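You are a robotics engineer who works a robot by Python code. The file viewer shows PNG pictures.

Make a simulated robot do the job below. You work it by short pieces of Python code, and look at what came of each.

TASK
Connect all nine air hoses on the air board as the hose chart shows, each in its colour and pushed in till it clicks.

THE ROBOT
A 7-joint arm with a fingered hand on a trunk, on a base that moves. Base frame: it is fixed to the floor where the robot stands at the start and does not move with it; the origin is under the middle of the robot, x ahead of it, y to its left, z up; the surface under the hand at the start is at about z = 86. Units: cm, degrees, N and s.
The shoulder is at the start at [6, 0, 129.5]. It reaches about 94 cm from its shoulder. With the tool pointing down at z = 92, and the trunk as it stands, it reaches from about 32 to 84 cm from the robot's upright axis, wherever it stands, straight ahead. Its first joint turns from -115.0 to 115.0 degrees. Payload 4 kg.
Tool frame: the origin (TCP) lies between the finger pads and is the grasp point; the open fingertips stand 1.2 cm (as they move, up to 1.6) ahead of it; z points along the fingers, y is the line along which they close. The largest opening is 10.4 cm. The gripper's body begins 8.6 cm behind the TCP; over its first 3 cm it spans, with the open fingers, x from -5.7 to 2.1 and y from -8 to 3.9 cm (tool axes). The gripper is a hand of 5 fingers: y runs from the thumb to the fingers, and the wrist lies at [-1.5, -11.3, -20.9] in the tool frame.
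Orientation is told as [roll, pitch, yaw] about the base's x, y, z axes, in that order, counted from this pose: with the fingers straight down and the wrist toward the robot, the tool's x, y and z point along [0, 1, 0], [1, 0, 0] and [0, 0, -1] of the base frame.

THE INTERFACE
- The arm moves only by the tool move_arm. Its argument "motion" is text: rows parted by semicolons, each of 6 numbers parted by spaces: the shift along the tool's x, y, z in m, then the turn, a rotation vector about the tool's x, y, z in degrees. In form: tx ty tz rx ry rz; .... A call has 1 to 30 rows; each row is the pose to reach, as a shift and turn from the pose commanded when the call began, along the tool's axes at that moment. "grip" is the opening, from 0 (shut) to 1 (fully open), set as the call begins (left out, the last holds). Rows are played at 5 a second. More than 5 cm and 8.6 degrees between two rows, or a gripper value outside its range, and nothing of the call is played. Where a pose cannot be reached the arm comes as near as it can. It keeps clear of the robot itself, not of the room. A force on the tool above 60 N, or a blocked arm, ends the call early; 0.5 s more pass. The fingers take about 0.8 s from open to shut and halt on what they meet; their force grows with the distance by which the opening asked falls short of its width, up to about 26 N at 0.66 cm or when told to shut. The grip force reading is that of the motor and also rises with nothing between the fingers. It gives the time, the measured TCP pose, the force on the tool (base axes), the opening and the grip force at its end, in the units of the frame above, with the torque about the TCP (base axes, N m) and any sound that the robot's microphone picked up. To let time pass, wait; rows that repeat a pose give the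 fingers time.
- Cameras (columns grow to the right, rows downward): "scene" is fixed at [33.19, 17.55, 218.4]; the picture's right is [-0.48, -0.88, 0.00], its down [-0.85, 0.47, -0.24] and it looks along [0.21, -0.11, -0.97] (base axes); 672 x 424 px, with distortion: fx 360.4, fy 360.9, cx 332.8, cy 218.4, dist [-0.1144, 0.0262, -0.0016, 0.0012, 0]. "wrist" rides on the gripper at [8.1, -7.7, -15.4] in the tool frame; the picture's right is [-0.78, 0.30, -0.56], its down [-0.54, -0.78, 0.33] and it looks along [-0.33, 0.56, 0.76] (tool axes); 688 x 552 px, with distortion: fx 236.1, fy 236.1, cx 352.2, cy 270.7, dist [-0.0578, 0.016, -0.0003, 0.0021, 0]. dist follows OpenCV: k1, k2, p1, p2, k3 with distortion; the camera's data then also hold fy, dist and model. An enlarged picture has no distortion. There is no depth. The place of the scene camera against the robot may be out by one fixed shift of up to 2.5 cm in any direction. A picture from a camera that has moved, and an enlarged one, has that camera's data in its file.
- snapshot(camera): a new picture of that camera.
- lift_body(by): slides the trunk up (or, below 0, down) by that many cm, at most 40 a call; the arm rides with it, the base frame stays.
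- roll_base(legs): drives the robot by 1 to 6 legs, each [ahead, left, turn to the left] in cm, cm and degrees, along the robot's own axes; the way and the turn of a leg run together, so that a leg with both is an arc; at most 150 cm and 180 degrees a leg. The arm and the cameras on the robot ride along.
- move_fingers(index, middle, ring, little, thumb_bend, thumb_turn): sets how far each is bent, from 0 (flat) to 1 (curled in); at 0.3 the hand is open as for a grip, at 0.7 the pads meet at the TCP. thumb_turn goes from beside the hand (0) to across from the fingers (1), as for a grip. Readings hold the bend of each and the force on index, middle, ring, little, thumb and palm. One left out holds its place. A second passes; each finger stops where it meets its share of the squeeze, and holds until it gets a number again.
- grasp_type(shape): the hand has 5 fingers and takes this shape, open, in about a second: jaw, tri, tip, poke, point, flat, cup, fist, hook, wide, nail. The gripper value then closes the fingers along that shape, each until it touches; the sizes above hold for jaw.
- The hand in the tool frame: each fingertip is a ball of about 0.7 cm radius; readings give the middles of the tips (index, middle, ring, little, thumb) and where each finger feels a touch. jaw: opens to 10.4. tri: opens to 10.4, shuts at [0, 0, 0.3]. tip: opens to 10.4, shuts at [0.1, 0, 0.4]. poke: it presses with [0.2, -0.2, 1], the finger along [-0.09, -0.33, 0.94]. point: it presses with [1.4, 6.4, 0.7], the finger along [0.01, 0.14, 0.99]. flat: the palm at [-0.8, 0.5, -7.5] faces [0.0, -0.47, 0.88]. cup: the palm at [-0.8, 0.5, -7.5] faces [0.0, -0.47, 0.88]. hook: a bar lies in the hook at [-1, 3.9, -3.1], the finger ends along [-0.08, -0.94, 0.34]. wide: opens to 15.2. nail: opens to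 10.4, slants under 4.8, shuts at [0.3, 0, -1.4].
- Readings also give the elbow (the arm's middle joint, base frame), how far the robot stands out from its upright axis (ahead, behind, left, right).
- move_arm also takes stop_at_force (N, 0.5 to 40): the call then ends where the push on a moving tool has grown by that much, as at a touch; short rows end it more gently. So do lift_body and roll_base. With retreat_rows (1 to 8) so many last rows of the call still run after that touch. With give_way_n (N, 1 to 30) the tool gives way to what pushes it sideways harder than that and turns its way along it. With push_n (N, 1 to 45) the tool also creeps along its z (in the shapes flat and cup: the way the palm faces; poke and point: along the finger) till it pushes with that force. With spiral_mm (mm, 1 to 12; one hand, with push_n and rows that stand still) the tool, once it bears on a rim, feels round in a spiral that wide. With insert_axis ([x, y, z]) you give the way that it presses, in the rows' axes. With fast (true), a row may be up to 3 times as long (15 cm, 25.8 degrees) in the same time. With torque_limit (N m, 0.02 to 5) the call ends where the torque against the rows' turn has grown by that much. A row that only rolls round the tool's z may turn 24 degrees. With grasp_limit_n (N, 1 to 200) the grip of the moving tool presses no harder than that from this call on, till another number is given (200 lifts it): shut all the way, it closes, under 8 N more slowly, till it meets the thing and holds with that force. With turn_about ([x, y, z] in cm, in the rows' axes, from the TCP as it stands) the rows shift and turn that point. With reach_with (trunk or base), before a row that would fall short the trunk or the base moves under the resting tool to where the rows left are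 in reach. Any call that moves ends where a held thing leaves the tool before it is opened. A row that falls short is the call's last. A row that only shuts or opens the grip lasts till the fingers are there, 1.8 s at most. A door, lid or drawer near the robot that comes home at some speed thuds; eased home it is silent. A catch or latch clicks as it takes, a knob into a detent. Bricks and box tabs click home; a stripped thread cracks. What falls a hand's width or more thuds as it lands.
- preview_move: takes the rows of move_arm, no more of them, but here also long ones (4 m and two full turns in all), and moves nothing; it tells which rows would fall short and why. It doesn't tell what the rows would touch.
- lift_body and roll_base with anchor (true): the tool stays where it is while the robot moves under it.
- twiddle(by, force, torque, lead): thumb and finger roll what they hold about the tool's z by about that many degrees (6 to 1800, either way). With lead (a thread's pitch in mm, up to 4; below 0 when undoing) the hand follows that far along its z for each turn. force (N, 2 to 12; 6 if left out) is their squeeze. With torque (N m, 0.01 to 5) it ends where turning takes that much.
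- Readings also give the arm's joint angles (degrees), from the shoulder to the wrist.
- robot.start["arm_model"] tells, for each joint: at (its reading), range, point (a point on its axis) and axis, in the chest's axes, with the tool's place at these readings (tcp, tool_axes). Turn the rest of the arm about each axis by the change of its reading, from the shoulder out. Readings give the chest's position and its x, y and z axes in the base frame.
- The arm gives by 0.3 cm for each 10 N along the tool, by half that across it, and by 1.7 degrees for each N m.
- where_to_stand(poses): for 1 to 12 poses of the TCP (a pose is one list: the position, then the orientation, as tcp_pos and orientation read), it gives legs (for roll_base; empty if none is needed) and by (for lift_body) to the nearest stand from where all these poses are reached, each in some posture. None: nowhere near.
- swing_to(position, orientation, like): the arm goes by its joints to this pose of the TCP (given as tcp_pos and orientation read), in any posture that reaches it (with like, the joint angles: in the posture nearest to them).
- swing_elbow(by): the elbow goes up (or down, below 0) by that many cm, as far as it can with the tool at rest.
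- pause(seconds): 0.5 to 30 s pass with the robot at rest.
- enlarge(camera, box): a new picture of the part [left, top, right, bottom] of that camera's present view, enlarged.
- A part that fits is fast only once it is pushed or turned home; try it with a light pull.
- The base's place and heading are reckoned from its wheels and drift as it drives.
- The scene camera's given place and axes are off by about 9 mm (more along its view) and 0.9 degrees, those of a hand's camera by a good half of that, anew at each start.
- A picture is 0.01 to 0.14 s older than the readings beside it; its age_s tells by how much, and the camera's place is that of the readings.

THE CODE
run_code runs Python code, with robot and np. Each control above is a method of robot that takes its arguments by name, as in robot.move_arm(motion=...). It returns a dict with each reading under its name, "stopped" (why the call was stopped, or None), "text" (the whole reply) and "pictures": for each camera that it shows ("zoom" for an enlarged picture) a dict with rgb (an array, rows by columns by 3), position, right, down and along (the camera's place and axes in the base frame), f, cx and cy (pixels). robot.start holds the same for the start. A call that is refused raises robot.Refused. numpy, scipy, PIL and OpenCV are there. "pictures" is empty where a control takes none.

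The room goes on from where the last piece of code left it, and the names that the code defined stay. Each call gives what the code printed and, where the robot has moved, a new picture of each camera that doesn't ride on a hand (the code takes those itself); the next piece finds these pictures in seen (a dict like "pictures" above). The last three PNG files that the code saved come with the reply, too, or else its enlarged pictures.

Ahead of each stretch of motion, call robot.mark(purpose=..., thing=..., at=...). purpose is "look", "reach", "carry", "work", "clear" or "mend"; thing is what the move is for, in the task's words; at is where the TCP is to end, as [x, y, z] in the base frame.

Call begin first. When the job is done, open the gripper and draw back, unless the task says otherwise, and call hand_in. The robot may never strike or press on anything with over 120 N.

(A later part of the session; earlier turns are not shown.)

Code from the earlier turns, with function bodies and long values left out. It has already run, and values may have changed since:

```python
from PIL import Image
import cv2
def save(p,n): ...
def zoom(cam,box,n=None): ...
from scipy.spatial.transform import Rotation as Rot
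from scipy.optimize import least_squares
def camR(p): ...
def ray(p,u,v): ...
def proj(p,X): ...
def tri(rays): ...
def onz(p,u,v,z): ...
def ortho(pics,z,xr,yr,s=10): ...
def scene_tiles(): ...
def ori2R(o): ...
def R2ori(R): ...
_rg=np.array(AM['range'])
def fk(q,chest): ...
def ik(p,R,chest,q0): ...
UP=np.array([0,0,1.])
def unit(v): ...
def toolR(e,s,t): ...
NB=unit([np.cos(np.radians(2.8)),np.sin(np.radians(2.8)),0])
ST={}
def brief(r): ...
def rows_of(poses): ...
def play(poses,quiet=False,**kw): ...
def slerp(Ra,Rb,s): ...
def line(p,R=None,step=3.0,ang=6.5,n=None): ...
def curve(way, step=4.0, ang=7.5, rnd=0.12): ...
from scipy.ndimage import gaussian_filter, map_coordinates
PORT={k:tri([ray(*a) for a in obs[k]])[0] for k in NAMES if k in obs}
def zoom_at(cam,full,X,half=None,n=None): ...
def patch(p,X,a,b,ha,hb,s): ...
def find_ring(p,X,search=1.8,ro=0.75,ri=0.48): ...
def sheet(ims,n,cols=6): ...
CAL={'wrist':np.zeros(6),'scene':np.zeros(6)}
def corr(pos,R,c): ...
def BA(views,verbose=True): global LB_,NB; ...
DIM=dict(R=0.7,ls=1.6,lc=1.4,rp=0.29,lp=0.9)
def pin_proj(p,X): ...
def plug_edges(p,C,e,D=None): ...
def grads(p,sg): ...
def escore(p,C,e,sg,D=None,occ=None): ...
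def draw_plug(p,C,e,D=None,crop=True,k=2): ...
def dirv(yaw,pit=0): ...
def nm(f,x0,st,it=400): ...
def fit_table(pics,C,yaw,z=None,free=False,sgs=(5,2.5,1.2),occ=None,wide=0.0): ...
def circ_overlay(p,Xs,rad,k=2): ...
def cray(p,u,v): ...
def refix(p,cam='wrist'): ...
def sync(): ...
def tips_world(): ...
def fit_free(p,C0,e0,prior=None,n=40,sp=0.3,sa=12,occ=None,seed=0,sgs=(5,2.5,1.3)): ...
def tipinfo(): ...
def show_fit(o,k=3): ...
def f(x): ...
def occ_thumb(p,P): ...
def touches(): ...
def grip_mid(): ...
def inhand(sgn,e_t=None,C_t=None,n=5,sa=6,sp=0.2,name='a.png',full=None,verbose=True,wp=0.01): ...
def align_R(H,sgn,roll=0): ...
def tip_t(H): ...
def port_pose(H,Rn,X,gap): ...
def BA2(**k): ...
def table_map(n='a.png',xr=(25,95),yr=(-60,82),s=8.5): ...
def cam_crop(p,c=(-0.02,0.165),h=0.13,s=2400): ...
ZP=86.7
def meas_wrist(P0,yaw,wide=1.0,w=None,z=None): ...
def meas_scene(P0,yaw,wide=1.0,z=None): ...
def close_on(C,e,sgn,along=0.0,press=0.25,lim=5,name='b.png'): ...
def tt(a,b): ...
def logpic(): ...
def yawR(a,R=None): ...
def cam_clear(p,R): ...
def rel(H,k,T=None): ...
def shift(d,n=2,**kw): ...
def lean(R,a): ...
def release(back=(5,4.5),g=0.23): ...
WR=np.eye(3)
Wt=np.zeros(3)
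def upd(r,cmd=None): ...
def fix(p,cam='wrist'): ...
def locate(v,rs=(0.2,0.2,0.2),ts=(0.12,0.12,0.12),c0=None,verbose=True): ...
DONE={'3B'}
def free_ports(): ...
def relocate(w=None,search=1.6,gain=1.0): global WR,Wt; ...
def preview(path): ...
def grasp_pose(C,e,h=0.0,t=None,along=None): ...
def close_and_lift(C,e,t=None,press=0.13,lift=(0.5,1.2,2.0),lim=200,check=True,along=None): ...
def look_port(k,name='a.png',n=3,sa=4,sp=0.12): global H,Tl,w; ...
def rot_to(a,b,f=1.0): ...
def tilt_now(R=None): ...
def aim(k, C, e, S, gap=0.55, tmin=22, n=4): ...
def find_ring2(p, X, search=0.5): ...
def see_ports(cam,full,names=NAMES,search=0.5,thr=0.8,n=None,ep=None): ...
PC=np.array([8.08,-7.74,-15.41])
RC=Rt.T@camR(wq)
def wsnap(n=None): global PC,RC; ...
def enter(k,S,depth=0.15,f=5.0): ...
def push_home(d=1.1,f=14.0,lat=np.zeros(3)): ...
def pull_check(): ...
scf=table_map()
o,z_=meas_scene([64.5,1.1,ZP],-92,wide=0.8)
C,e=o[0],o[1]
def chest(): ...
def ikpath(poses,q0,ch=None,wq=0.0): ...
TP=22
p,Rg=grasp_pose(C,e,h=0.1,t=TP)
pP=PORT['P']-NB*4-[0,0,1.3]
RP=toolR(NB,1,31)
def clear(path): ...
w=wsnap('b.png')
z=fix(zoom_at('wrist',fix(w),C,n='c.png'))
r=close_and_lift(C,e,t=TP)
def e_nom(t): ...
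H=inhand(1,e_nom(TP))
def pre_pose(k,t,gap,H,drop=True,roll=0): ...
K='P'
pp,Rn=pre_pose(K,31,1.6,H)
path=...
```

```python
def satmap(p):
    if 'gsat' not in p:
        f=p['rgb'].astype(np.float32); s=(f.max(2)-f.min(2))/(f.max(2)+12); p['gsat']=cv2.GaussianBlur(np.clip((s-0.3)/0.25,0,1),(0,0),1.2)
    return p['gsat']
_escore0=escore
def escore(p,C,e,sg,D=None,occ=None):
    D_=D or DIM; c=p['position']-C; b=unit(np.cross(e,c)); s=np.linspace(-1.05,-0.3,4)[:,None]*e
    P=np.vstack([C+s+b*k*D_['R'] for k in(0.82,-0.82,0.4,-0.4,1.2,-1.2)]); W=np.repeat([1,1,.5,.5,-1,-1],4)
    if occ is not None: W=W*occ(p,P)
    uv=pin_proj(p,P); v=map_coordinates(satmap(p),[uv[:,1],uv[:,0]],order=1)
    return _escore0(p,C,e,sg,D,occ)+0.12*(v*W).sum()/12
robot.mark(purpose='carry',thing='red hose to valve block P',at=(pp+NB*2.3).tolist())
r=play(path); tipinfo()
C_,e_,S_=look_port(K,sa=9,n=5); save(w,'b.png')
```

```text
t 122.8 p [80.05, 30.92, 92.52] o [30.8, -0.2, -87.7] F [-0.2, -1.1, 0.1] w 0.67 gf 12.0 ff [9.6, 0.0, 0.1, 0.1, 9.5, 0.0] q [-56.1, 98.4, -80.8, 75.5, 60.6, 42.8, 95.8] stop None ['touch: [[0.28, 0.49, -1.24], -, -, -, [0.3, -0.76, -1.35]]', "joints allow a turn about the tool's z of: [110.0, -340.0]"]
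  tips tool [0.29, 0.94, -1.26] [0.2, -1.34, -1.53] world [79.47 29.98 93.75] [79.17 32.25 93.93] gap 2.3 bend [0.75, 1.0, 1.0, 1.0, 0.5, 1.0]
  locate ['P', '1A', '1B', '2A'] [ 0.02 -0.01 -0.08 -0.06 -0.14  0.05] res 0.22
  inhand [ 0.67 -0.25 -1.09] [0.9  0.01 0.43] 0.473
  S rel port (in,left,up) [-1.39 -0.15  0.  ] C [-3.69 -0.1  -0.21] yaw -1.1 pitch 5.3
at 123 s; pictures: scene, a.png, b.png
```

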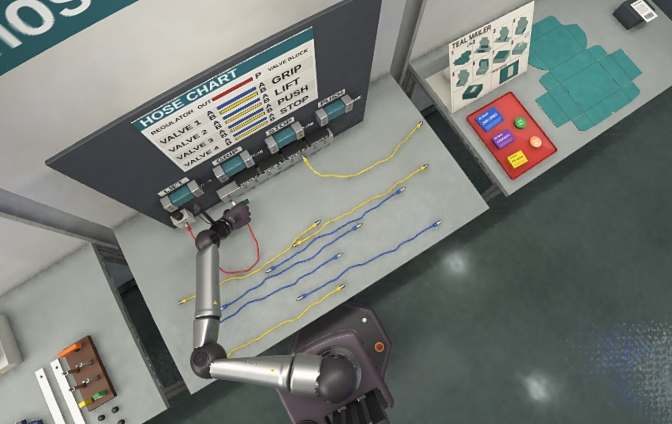

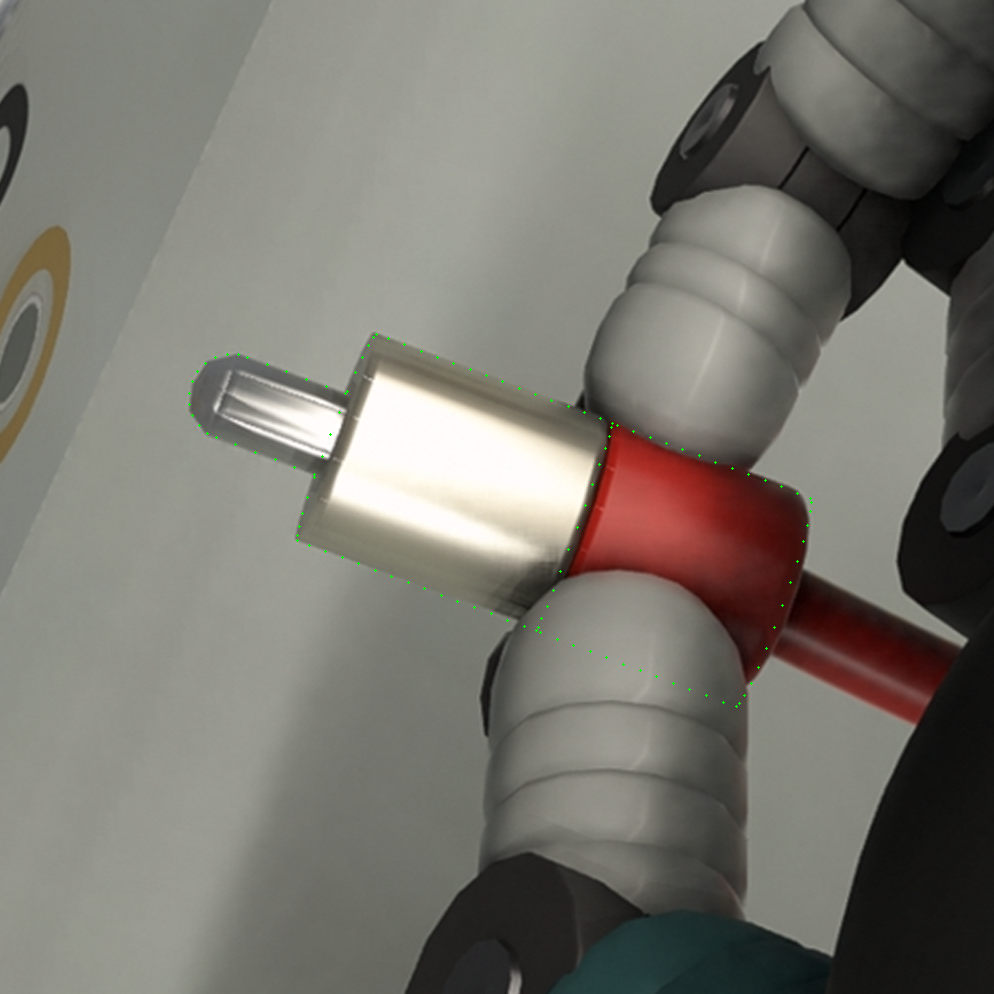

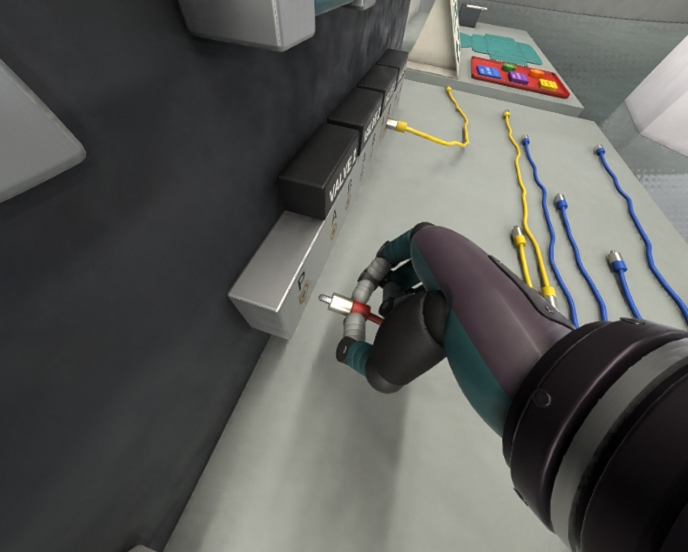

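```python
def enter(k,S,depth=0.17,f=5.0):
    sync(); d=PORT[k]+NB*depth-S; a=d@NB; lat=d-NB*a
    free=max(a-0.62,0); ds=([free*0.55,free] if free>0.5 else [free])+list(np.linspace(free,a,5)[1:])
    return play([(ST['cp']+lat*(0.8 if (i==0 and free>0.5) else 1)+NB*x,ST['cR']) for i,x in enumerate(ds)],stop_at_force=f)
def seat(k,C,e,S,first=1.5):
    off=C-S; lat=-(off-NB*(off@NB)); print('  levelling shift',lat)
    p0=ST['cp'].copy(); R=ST['cR']; first=first+(0.1-(S-PORT[k])@NB)-(2.315+off@NB)
    nl=int(np.linalg.norm(lat)/0.15); n=int(np.ceil(first/0.2))
    ps=[(p0+lat*i/(nl+1),R) for i in range(1,nl+1)]+[(p0+lat+NB*first*i/n,R) for i in range(1,n+1)]
    r=play(ps,stop_at_force=15.0); snap='snap' in r['text']
    for i in range(2):
        F=-np.array(r['contact_force'])@NB
        if snap or F>21: break
        r=push_home(0.3,max(3,22-F)); snap='snap' in r['text']
    w=wsnap(); zoom_at('wrist',fix(w),PORT[k]-NB*1.5,n='b.png')
    if snap:
        r=pull_check(); w=wsnap(); zoom_at('wrist',fix(w),PORT[k]-NB*1.5,n='c.png')
    return snap
robot.mark(purpose='work',thing='red hose plug into valve block P',at=(ST['p']+NB*2.3).tolist())
r=enter(K,S_); tipinfo()
C_,e_,S_=look_port(K); save(H['z'],'b.png')
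```

```text
t 124.7 p [81.46, 31.0, 92.46] o [30.7, -0.3, -87.6] F [-5.2, 0.7, -1.0] w 0.63 gf 25.8 ff [19.8, 0.0, 0.0, 0.1, 20.2, 0.0] q [-53.9, 98.8, -81.6, 71.6, 59.5, 44.2, 97.6] stop None ['touch: [[0.24, 0.48, -0.94], -, -, -, [0.59, -0.82, -1.12]]', "joints allow a turn about the tool's z of: [100.0, -350.0]"]
  tips tool [0.29, 0.94, -1.26] [0.29, -1.29, -1.49] world [80.89 30.06 93.7 ] [80.68 32.28 93.88] gap 2.24 bend [0.75, 1.0, 1.0, 1.0, 0.5, 1.0]
  locate ['P', '1A', '1B', '2A'] [-0.03 -0.    0.04  0.09  0.    0.08] res 0.32
  inhand [ 0.63 -0.21 -1.06] [ 0.93 -0.01  0.37] 0.424
  S rel port (in,left,up) [0.06 0.02 0.02] C [-2.22  0.01 -0.34] yaw 0.3 pitch 9.0
at 125 s; pictures: scene, a.png, b.png
```

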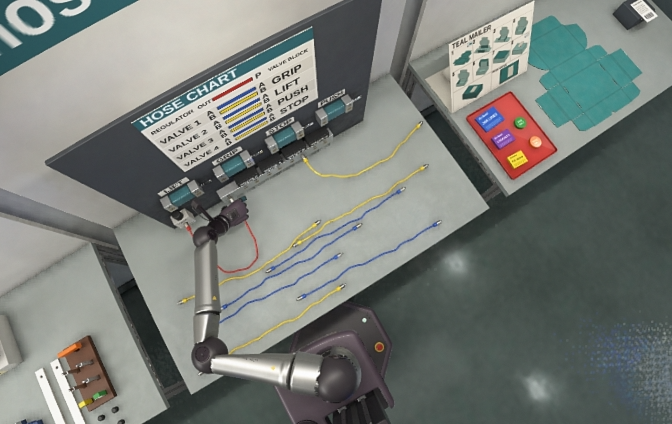

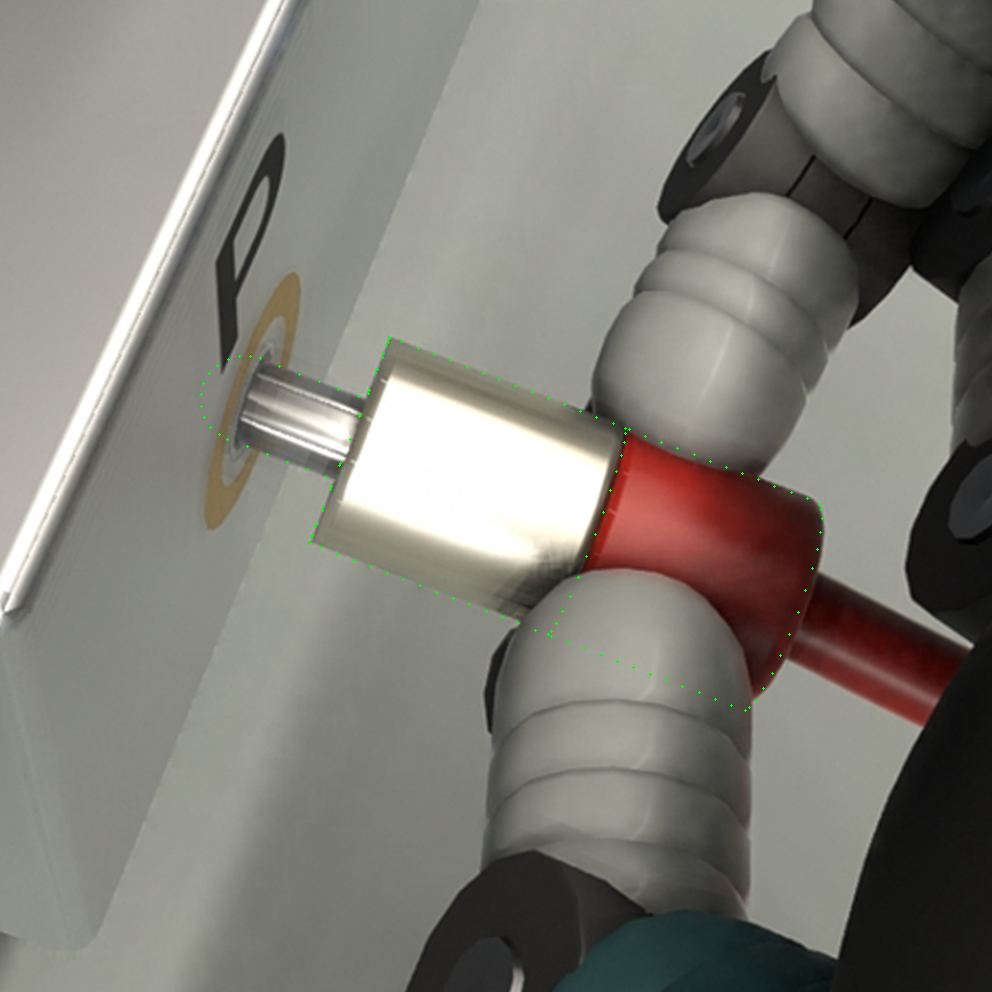

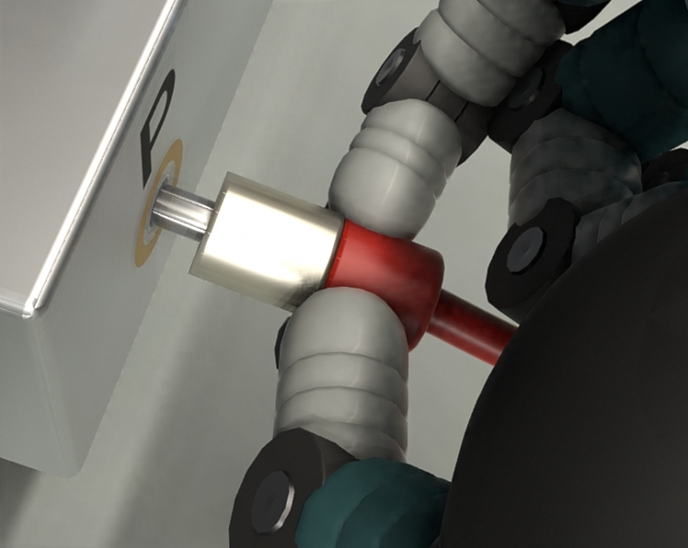

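```python
ok=seat(K,C_,e_,S_); print(ok)
```

```text
levelling shift [-0.    0.01  0.36]
t 127.4 p [82.1, 31.2, 92.59] o [30.8, -0.4, -87.5] F [-3.9, 1.5, -0.5] w 0.57 gf 26.3 ff [26.1, 0.0, 0.0, 0.1, 26.8, 0.1] q [-53.0, 98.5, -81.8, 70.1, 58.7, 44.5, 98.2] stop stopped in row 10: the force on the tool changed by as much as was asked; the commanded pose now lies on the row's line, as far along as the tool got ['touch: [[0.37, 0.6, -0.98], -, -, -, [0.21, -0.74, -1.1]]', "joints allow a turn about the tool's z of: [100.0, -350.0]", "stopped in row 10: the force on the tool changed by as much as was asked; the commanded pose now lies on the row's line, as far along as the tool got"]
t 128.3 p [82.11, 31.2, 92.6] o [30.7, -0.2, -87.7] F [-10.0, 0.2, -1.6] w 0.57 gf 26.0 ff [26.8, 0.0, 0.1, 0.0, 25.7, 0.1] q [-52.6, 98.5, -81.8, 69.5, 58.4, 45.0, 98.5] stop None ['touch: [[0.4, 0.58, -1.0], -, -, -, [0.21, -0.71, -1.11]]', "joints allow a turn about the tool's z of: [100.0, -360.0]"]
t 129.2 p [82.36, 31.12, 92.66] o [30.7, -0.2, -87.8] F [-14.8, 0.7, -4.2] w 0.53 gf 26.1 ff [25.6, 0.0, 0.0, 0.1, 26.4, 0.0] q [-52.2, 98.5, -82.0, 68.9, 58.2, 45.3, 98.8] stop None ['touch: [[0.25, 0.61, -0.93], -, -, -, [0.05, -0.65, -1.09]]', "joints allow a turn about the tool's z of: [100.0, -360.0]"]
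False
at 129 s; pictures: scene, b.png
```

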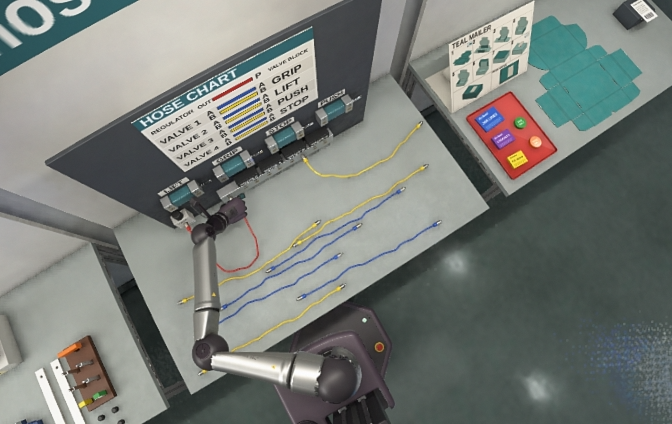

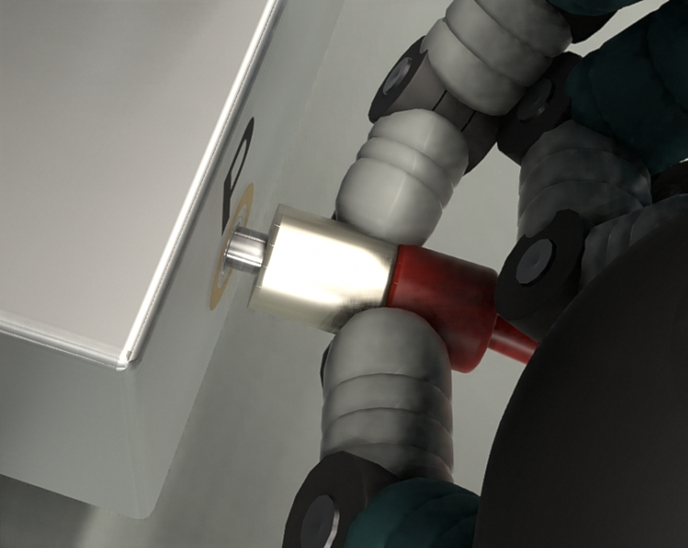

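```python
C_,e_,S_=look_port(K,n=5,sa=5); print(ST['r']['ft_torque'], ST['cp'], ST['p'])
zoom_at('scene',scf,PORT[K],half=25,n='c.png');
```

```text
locate ['P', '1A', '1B', '2A'] [-0.11 -0.01  0.04  0.   -0.06  0.16] res 0.13
  inhand [ 0.5  -0.2  -1.01] [ 0.9  -0.13  0.42] 0.176
  S rel port (in,left,up) [ 0.84  0.21 -0.02] C [-1.45 -0.07 -0.24] yaw 7.0 pitch 5.4
[0.04, -0.13, 0.0] [82.48 31.24 92.59] [82.13 31.12 92.61]
at 129 s; pictures: a.png, c.png
```

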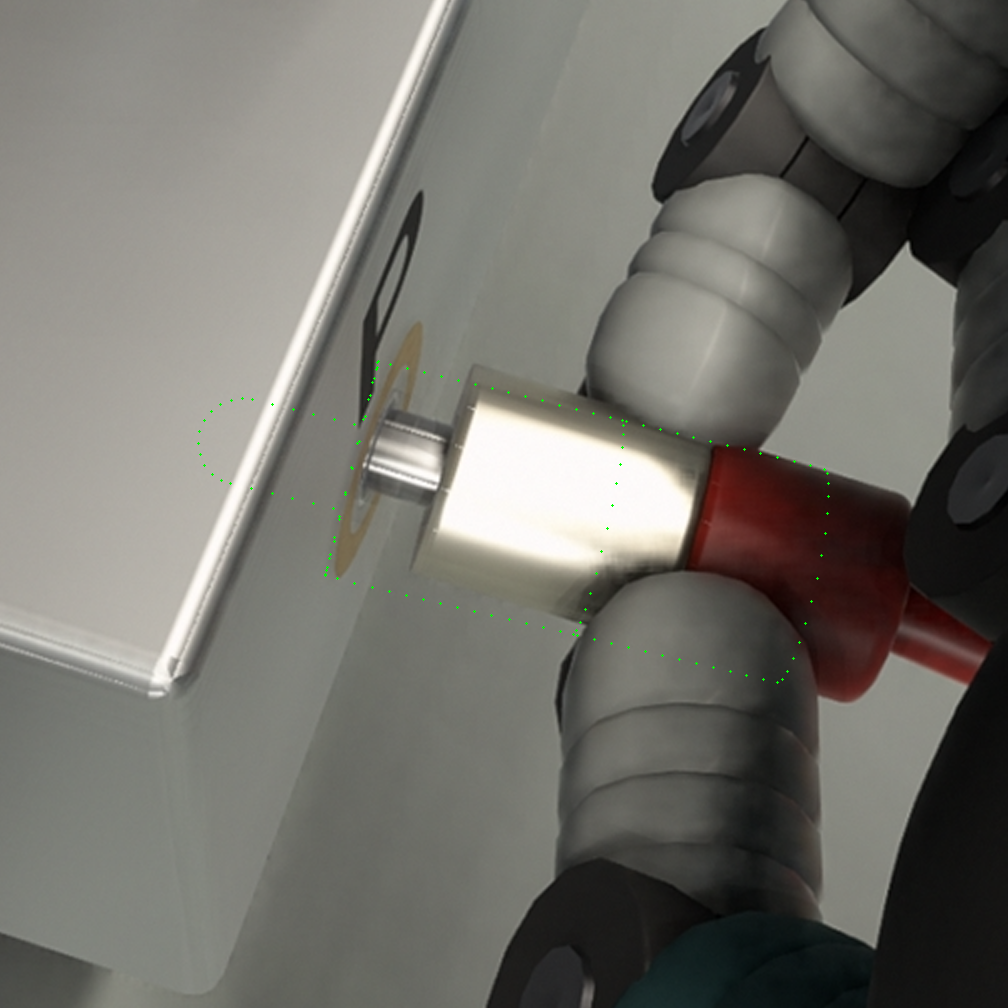

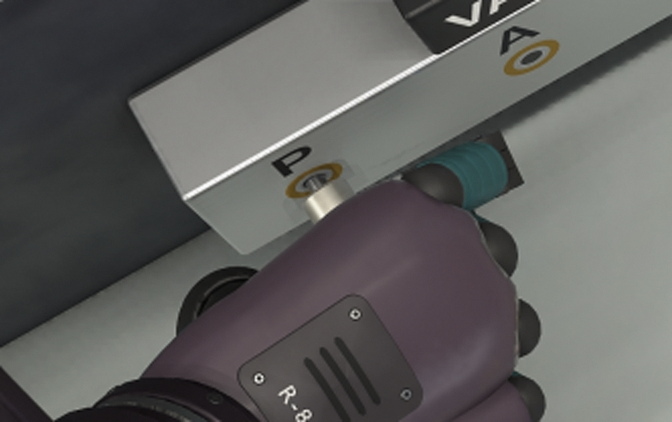

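```python
H['C']=H['C']-H['e']*0.62; H['e']=e_nom(23); C_,e_,S_=look_port(K,n=5,sa=3,name='b.png')
p0=ST['cp'].copy(); R=ST['cR']
ps=[(p0-NB*a+UP*b,R) for a,b in((0.25,0.05),(0.45,0.15),(0.5,0.25),(0.5,0.33),(0.5,0.33))]
r=play(ps,grip=0.0,grasp_limit_n=8); tipinfo()
C_,e_,S_=look_port(K,n=5,sa=5)
```

```text
locate ['P', '1A', '1B', '2A'] [-0.1  -0.01  0.04  0.   -0.05  0.16] res 0.12
  inhand [ 0.02 -0.1  -1.26] [ 0.9  -0.07  0.43] 0.34
  S rel port (in,left,up) [ 0.32 -0.04 -0.06] C [-1.98 -0.17 -0.27] yaw 3.2 pitch 5.1
t 130.4 p [82.25, 31.19, 92.96] o [30.8, -0.1, -87.5] F [-1.7, 0.0, -1.9] w 0.64 gf 8.5 ff [9.7, 0.0, 0.0, 0.1, 9.8, 0.0] q [-52.9, 98.0, -81.8, 70.0, 58.2, 44.7, 98.2] stop None ['touch: [[0.21, 0.5, -0.95], -, -, -, [0.15, -0.79, -1.14]]', "joints allow a turn about the tool's z of: [100.0, -360.0]"]
  tips tool [0.2, 1.0, -1.37] [0.07, -1.27, -1.44] world [81.55 30.18 94.24] [81.3  32.44 94.23] gap 2.27 bend [0.74, 1.0, 1.0, 1.0, 0.5, 1.0]
  locate ['P', '1A', '1B', '2A'] [-0.05 -0.    0.01  0.1  -0.02  0.09] res 0.23
  inhand [-0.01 -0.18 -1.2 ] [ 0.91 -0.09  0.41] 0.328
  S rel port (in,left,up) [0.29 0.22 0.27] C [-2.01  0.03  0.01] yaw 4.8 pitch 6.5
at 130 s; pictures: scene, b.png, a.png
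```

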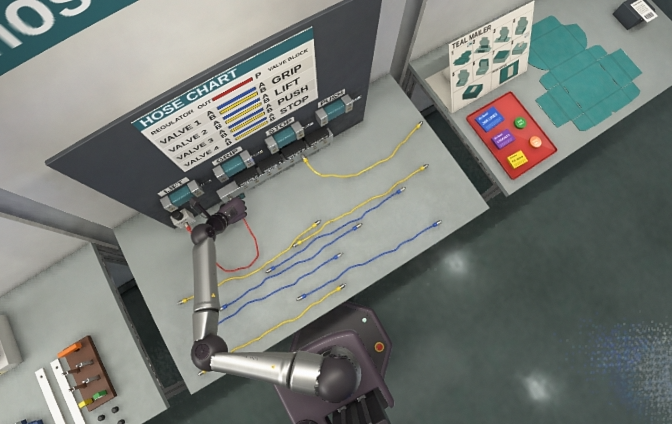

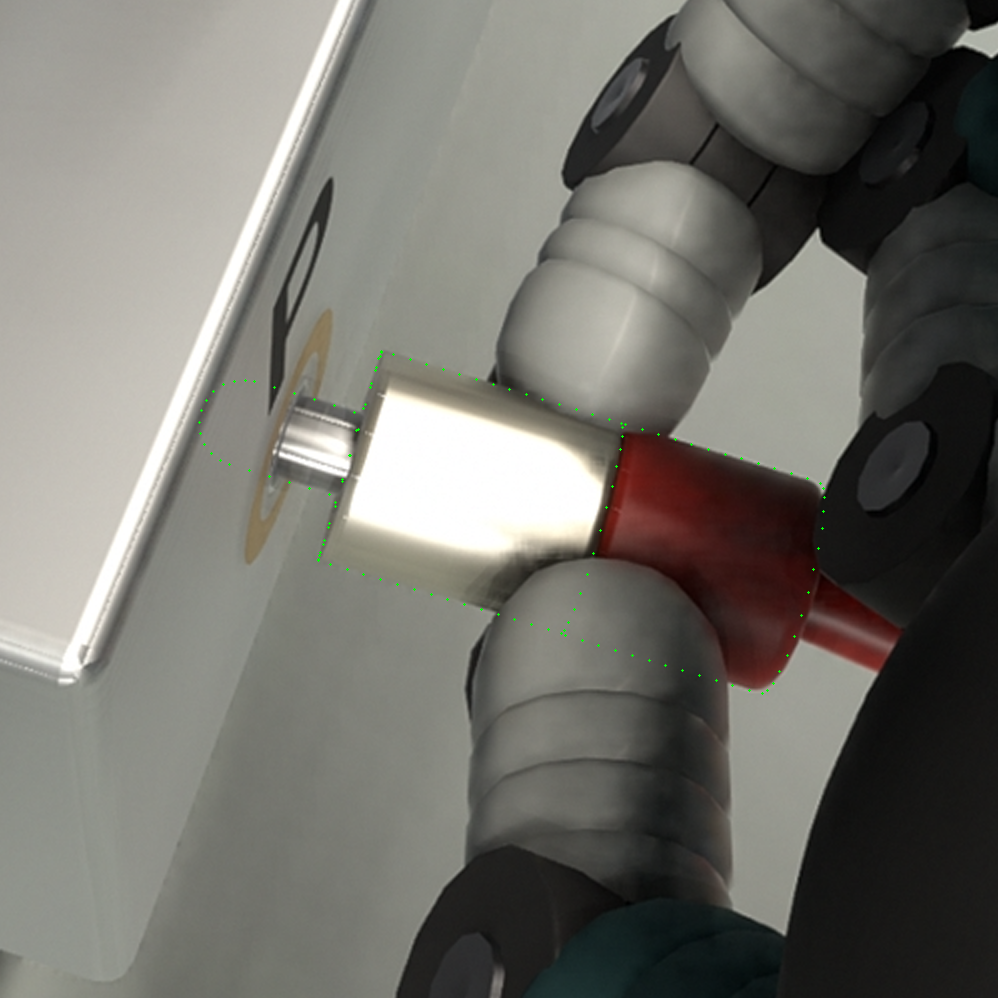

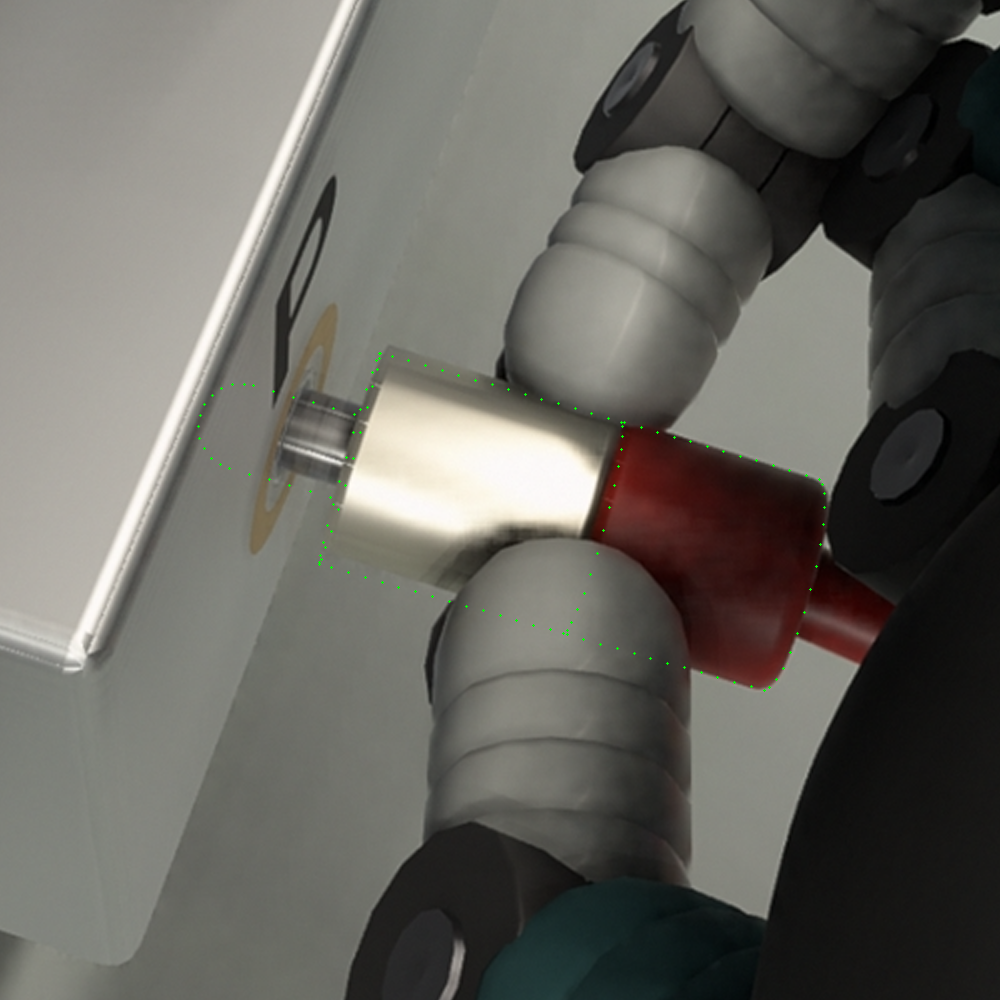

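```python
p0=ST['cp'].copy(); R=ST['cR']
ps=[(p0,R)]+[(p0+NB*0.17*i,R) for i in range(1,8)]
r=play(ps,grip=0.0,grasp_limit_n=200,stop_at_force=19); tipinfo(); print(r['ft_torque'])
w=wsnap(); zoom_at('wrist',fix(w),PORT[K]-NB*1.5,n='b.png'); clear([(ST['p'],ST['R'])])
```

```text
t 132.3 p [82.86, 31.15, 93.15] o [30.7, -0.2, -87.9] F [-14.8, -0.4, -3.4] w 0.56 gf 25.8 ff [25.0, 0.1, 0.1, 0.0, 23.5, 0.0] q [-51.3, 98.1, -82.3, 67.4, 57.4, 45.9, 99.4] stop None ['touch: [[0.18, 0.6, -0.9], -, -, -, [0.06, -0.69, -0.99]]', "joints allow a turn about the tool's z of: [90.0, -360.0]", 'heard: snap']
  tips tool [0.2, 1.0, -1.37] [-0.22, -1.25, -1.58] world [82.15 30.14 94.43] [81.6  32.38 94.39] gap 2.3 bend [0.74, 1.0, 1.0, 1.0, 0.5, 1.0]
[0.02, -0.12, 0.02]
  clearance to face plane: camera -0.1 wrist 6.6 hand 0.6
at 132 s; pictures: scene, b.png
```

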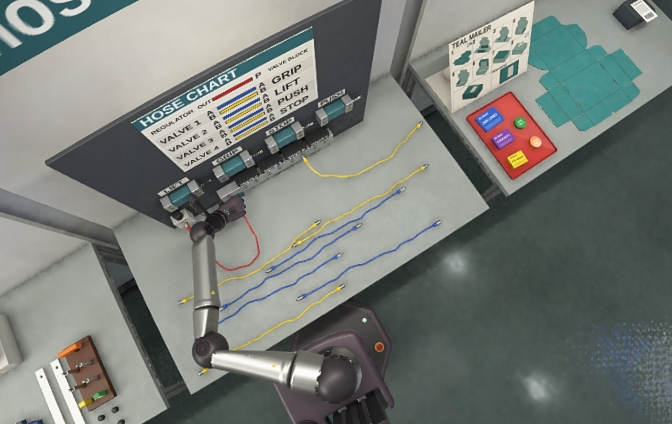

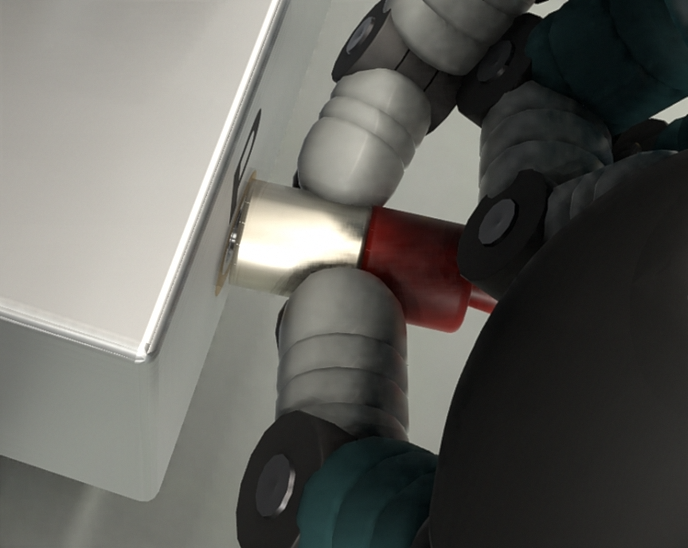

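```python
p0=ST['cp'].copy(); R0_=ST['cR'].copy(); piv=np.array([0.1,-0.1,-1.2]); pw=p0+R0_@piv
ps=[]
for i in (1,2):
    R=lean(R0_,0.6*i); ps.append((pw+NB*0.11*i-UP*0.04*i-R@piv,R))
r=play(ps,stop_at_force=8)
w=wsnap(); zoom_at('wrist',fix(w),PORT[K]-NB*1.5,n='b.png')
r=pull_check(); w=wsnap(); zoom_at('wrist',fix(w),PORT[K]-NB*1.5,n='c.png');
```

```text
t 133.2 p [83.06, 31.06, 93.03] o [31.8, -0.4, -87.5] F [-17.7, 1.8, -2.6] w 0.59 gf 25.5 ff [25.8, 0.0, 0.0, 0.1, 26.1, 0.0] q [-51.6, 98.6, -82.3, 67.9, 57.7, 44.5, 99.9] stop None ['touch: [[0.25, 0.62, -0.78], -, -, -, [0.03, -0.69, -0.98]]', "joints allow a turn about the tool's z of: [100.0, -350.0]"]
t 135.1 p [83.01, 31.21, 93.05] o [32.1, -0.4, -87.2] F [1.5, 1.4, -0.3] w 0.53 gf 12.0 ff [13.7, 0.1, 0.0, 0.0, 12.7, 0.0] q [-52.4, 98.3, -81.7, 69.4, 58.0, 43.4, 99.1] stop None ['touch: [[0.1, 0.5, -0.91], -, -, -, [0.0, -0.78, -1.1]]', "joints allow a turn about the tool's z of: [100.0, -340.0]"]
at 135 s; pictures: scene, b.png, c.png
```

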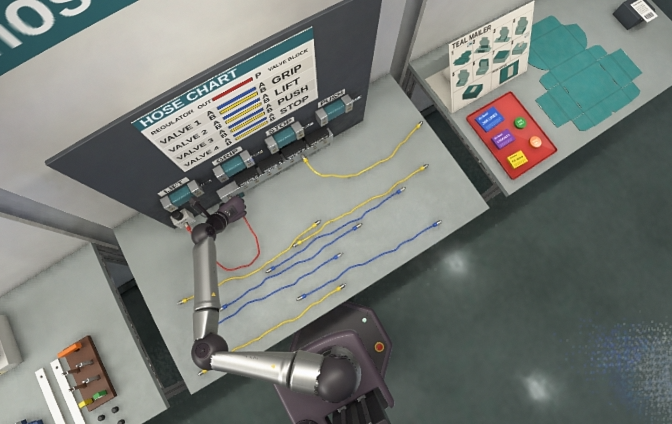

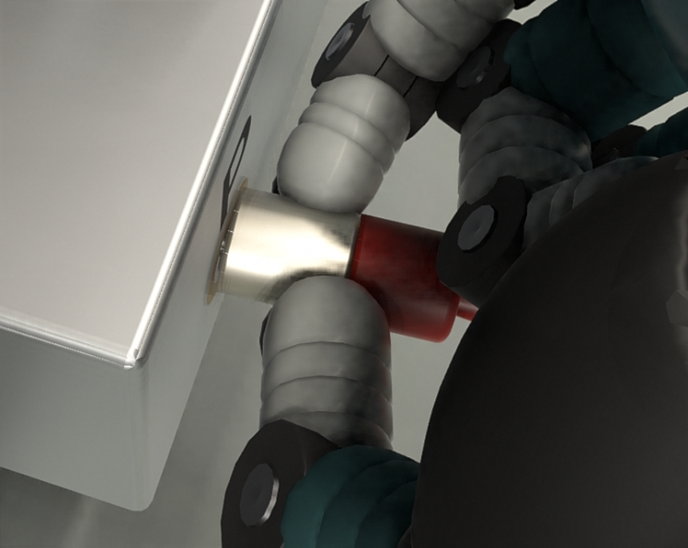

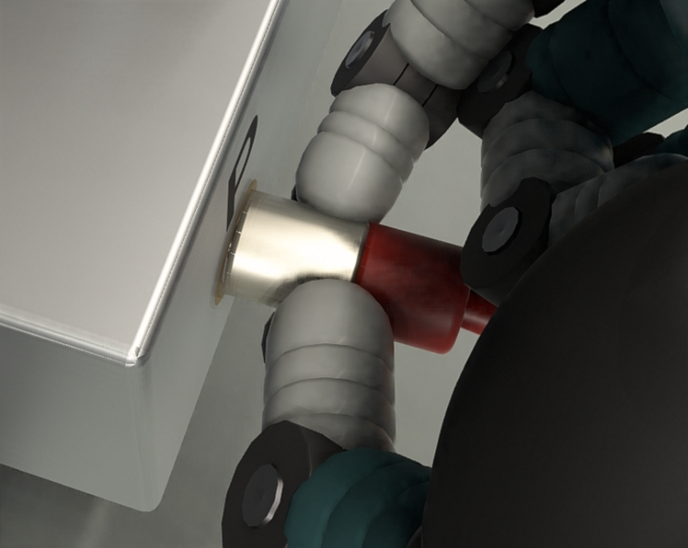

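```python
DONE.add('P')
robot.mark(purpose='clear',thing='red hose plug in P',at=(ST['p']-NB*5+UP*4.5).tolist())
r=release()
w=wsnap('b.png')
def seat_depth(k,w=None,cam='wrist'):
    if cam=='wrist': z=fix(zoom_at('wrist',fix(w),PORT[k]-NB*1.5)); near=sorted(free_ports(),key=lambda j:np.linalg.norm(PORT[j]-PORT[k]))[:4]; Q,t=locate(see_ports('wrist',w,names=near),verbose=False)
    else: z=fix(zoom_at('scene',fix(scf,'scene'),PORT[k]-NB*1.5,half=30),'scene'); Q,t=np.eye(3),np.zeros(3)
    X=Q.T@(PORT[k]-t); D=dict(DIM); D['lp']=0.28
    b=unit(np.cross(NB,X-z['position']))
    def f(x): return -escore(z,X-NB*(1.6+x[0])+b*x[1],NB,sg,D)
    sg=2.5; x=min([np.array([a,c]) for a in np.arange(-.2,.5,.05) for c in(-.1,0,.1)],key=f)
    for sg in(2,1.2): x=nm(f,x,[.03,.03])
    print(' ',k,cam,'gap %.2f side %.2f score %.2f'%(x[0],x[1],-f(x))); return cv2.resize(draw_plug(z,X-NB*(1.6+x[0])+b*x[1],NB,D,k=3),(380,380))
scf=table_map()
sheet([seat_depth('P',w)]+[seat_depth(k,cam='scene') for k in('P','3B','OUT')],'c.png',4)
```

```text
t 137.8 p [77.74, 30.85, 97.37] o [32.1, -0.2, -87.3] F [0.7, -0.1, -1.3] w 2.41 gf 0.0 ff [0.0, 0.0, 0.0, 0.0, 0.0, 0.1] q [-60.8, 92.1, -80.9, 84.4, 59.3, 41.2, 90.9] stop None ["joints allow a turn about the tool's z of: [120.0, -360.0]"]
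  P wrist gap 0.03 side -0.05 score 0.50
  P scene gap 0.06 side -0.14 score 0.54
  3B scene gap 0.08 side -0.02 score 0.53
  OUT scene gap 0.08 side -0.08 score 0.55
at 138 s; pictures: scene, b.png, a.png, c.png
```

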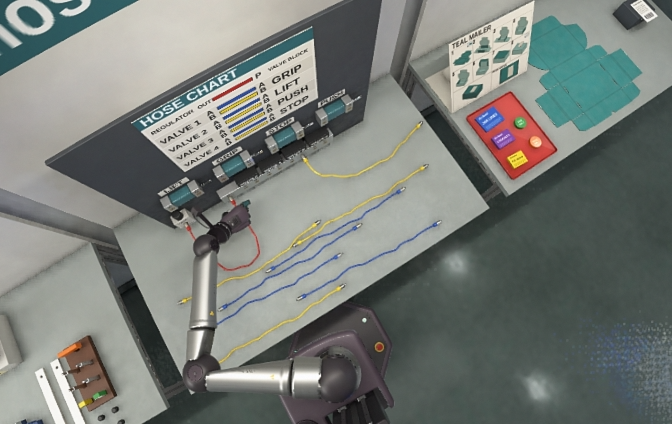

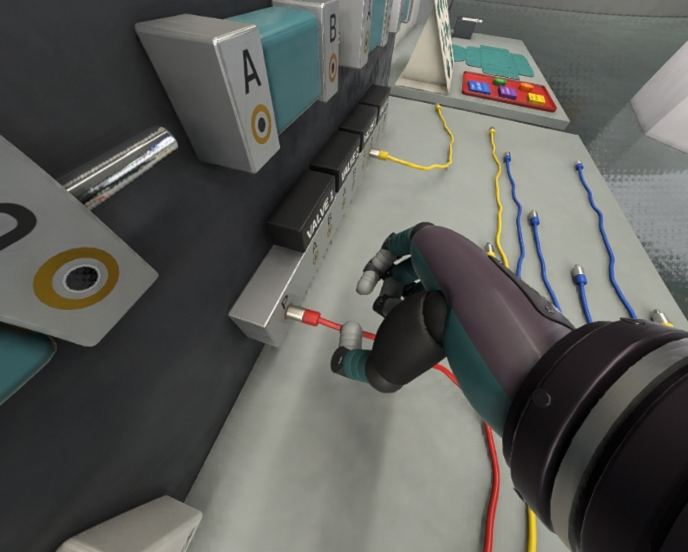

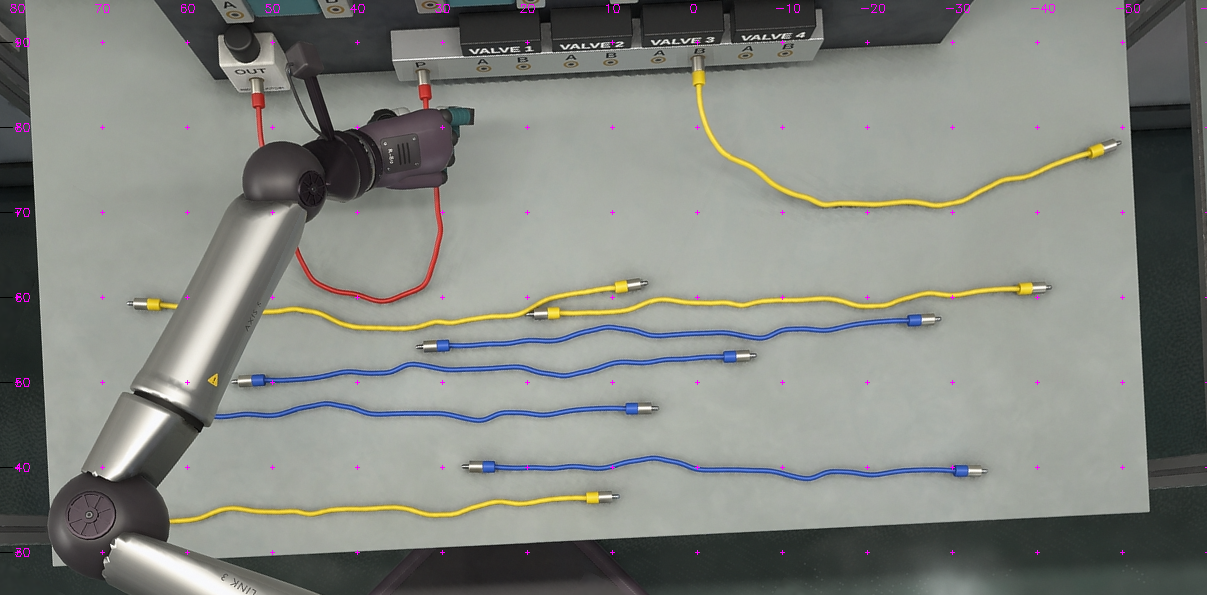

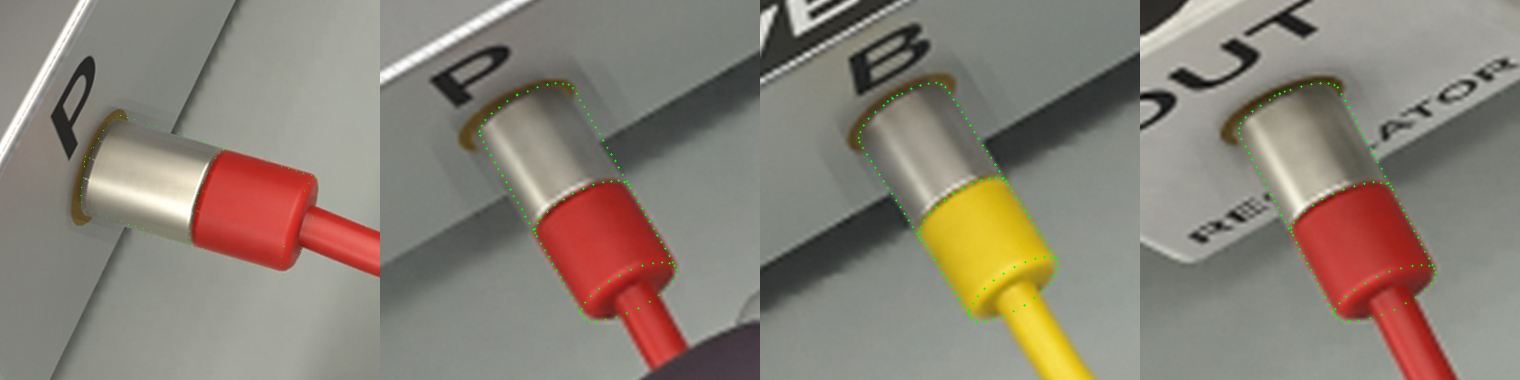

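```python
def approach_path(C,e,t,via=(),side=0.0,h=0.1,up=2.5):
    p,Rg=grasp_pose(C,e,h=h,t=t); p=p+Rg[:,1]*side; sync()
    way=[(np.array(a,float),slerp(ST['cR'],Rg,f)) for a,f in via]+[(p+[0,0,up+2.0]-e*1.0,slerp(ST['cR'],Rg,0.96)),(p+[0,0,up*0.7],Rg),(p,Rg)]
    return curve(way)
o,z_=meas_scene([61.3,8.3,ZP],-79,wide=0.8); print(o); C,e=o[0],o[1]
zoom_at('scene',scf,C+[0,3,0],half=35,n='a.png')
TP=28
path=approach_path(C,e,TP,via=[([71,24,97.5],0.3)],side=-0.25)
if preview(path) and clear(path)>1:
    robot.mark(purpose='reach',thing='yellow hose plug',at=path[-1][0].tolist())
    r=play(path,grip=0.22); tipinfo()
    w=wsnap(); z=fix(zoom_at('wrist',fix(w),C,n='c.png')); print(fit_table([z],C,o[2],z=ZP,wide=0.4)); zoom_at('wrist',fix(w),C,half=110,n='b.png')
```

```text
(array([61.33,  8.33, 86.7 ]), array([ 0.15, -0.99,  0.  ]), np.float64(-81.47988603030468), np.float64(0.5688482647573236))
14 ['every row is in reach']
  clearance to face plane: camera 6.0 wrist 7.0 hand 6.4
t 141.3 p [61.62, 8.45, 85.94] o [28.1, -0.1, -171.6] F [-1.0, -0.4, 0.4] w 2.32 gf 0.0 ff [0.0, 0.0, 0.0, 0.1, 0.0, 0.0] q [-31.0, 104.6, -79.4, 67.7, 55.4, 86.5, 149.2] stop None ["joints allow a turn about the tool's z of: [40.0, -30.0]"]
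  tips tool [0.13, 1.93, -1.28] [0.18, -1.99, -1.45] world [59.41  8.67 87.13] [63.29  9.28 87.3 ] gap 3.92 bend [0.71, 0.93, 0.95, 0.96, 0.5, 1.0]
(array([61.5 ,  8.46, 86.7 ]), array([ 0.16, -0.99,  0.  ]), np.float64(-81.03594362907754), np.float64(0.45074553822911667))
at 143 s; pictures: scene, a.png, c.png, b.png
```

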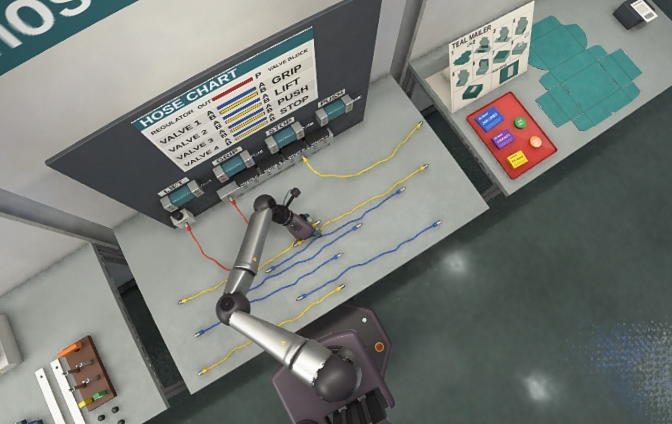

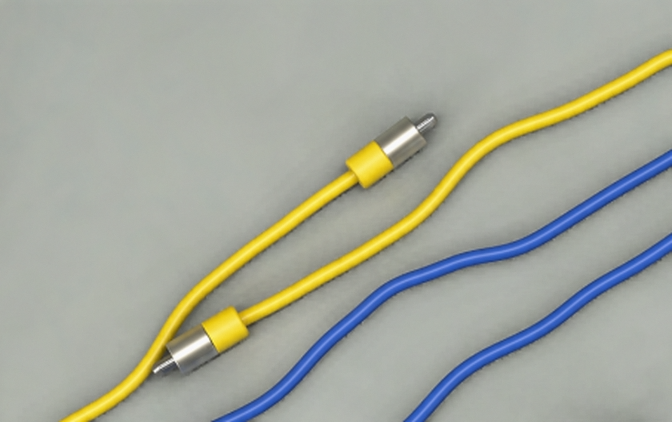

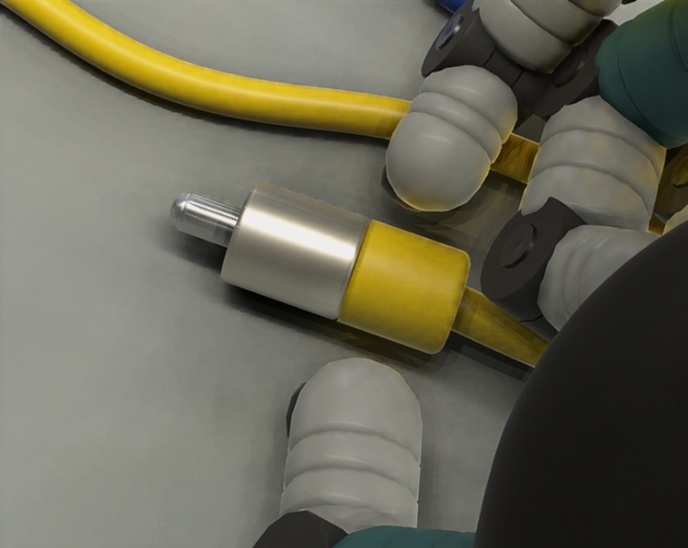

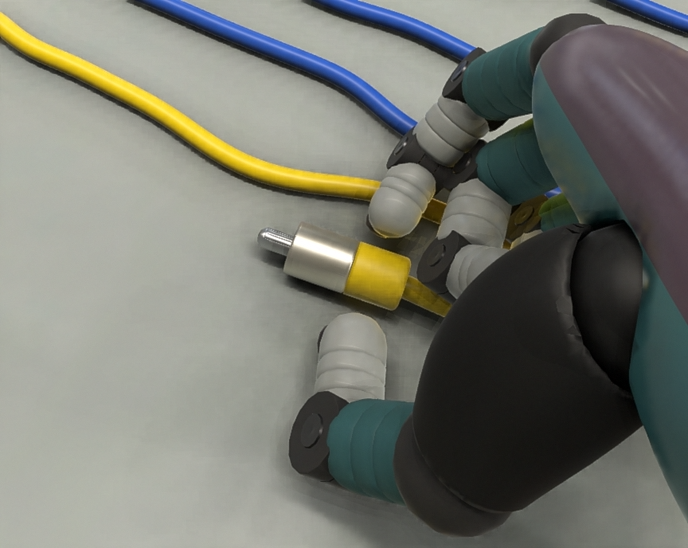

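```python
r=close_and_lift(C,e,t=TP,press=0.18)
H=inhand(1,e_nom(TP))
K='1B'; TI=30; pp,Rn=pre_pose(K,TI,1.3,H); sync()
path=curve([(np.array([66,10,92]),slerp(ST['cR'],Rn,0.3)),(pp-NB*3.5+[0,-1.5,0.2],slerp(ST['cR'],Rn,0.9)),(pp,Rn)],step=3,ang=6.5)
ok=preview(path); clear(path)
```

```text
seen [61.26  8.38 86.7 ] -75.5 0.45 expected [61.33  8.33 86.7 ] -81.5
t 150.2 p [61.21, 8.39, 85.54] o [28.0, -0.3, -171.4] F [-3.9, 1.8, 4.8] w 0.76 gf 5.4 ff [4.6, 0.1, 0.0, 0.0, 4.4, 0.0] q [-31.2, 105.2, -79.8, 68.1, 56.1, 86.6, 148.7] stop None ['mean force: [-2.33, 1.15, 4.88]', 'touch: [[0.31, 0.66, -1.34], -, -, -, [0.13, -0.88, -1.34]]', "joints allow a turn about the tool's z of: [40.0, -20.0]"]
  tips tool [0.44, 1.02, -1.26] [0.18, -1.3, -1.46] world [59.95  8.46 86.86] [62.19  9.12 86.91] gap 2.34 bend [0.74, 0.98, 0.99, 1.0, 0.5, 1.0]
t 151.6 p [61.29, 8.11, 87.29] o [28.0, -0.2, -171.5] F [-0.3, -0.2, 0.4] w 0.62 gf 26.3 ff [22.4, 0.1, 0.1, 0.0, 21.8, 0.0] q [-31.8, 103.5, -80.3, 70.0, 55.1, 86.7, 147.2] stop None ['touch: [[0.36, 0.61, -1.03], -, -, -, [0.42, -0.79, -1.02]]', "joints allow a turn about the tool's z of: [40.0, -30.0]"]
  tips tool [0.44, 1.02, -1.26] [0.18, -1.3, -1.46] world [60.03  8.18 88.61] [62.27  8.84 88.66] gap 2.34 bend [0.74, 1.0, 1.0, 1.0, 0.5, 1.0]
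  C [61.14  8.2  88.36] yaw -80.2 pitch -0.8 score 0.486 tool [ 0.64 -0.15 -0.99] [ 0.88 -0.02  0.48]
  C [61.14  8.2  88.36] yaw -80.3 pitch -0.8 score 0.486 tool [ 0.64 -0.15 -1.  ] [ 0.88 -0.02  0.48]
  mid [ 0.35 -0.12 -1.19]
15 ['every row is in reach']
  clearance to face plane: camera 2.7 wrist 7.5 hand 3.4
at 152 s; pictures: scene, c.png, a.png
```

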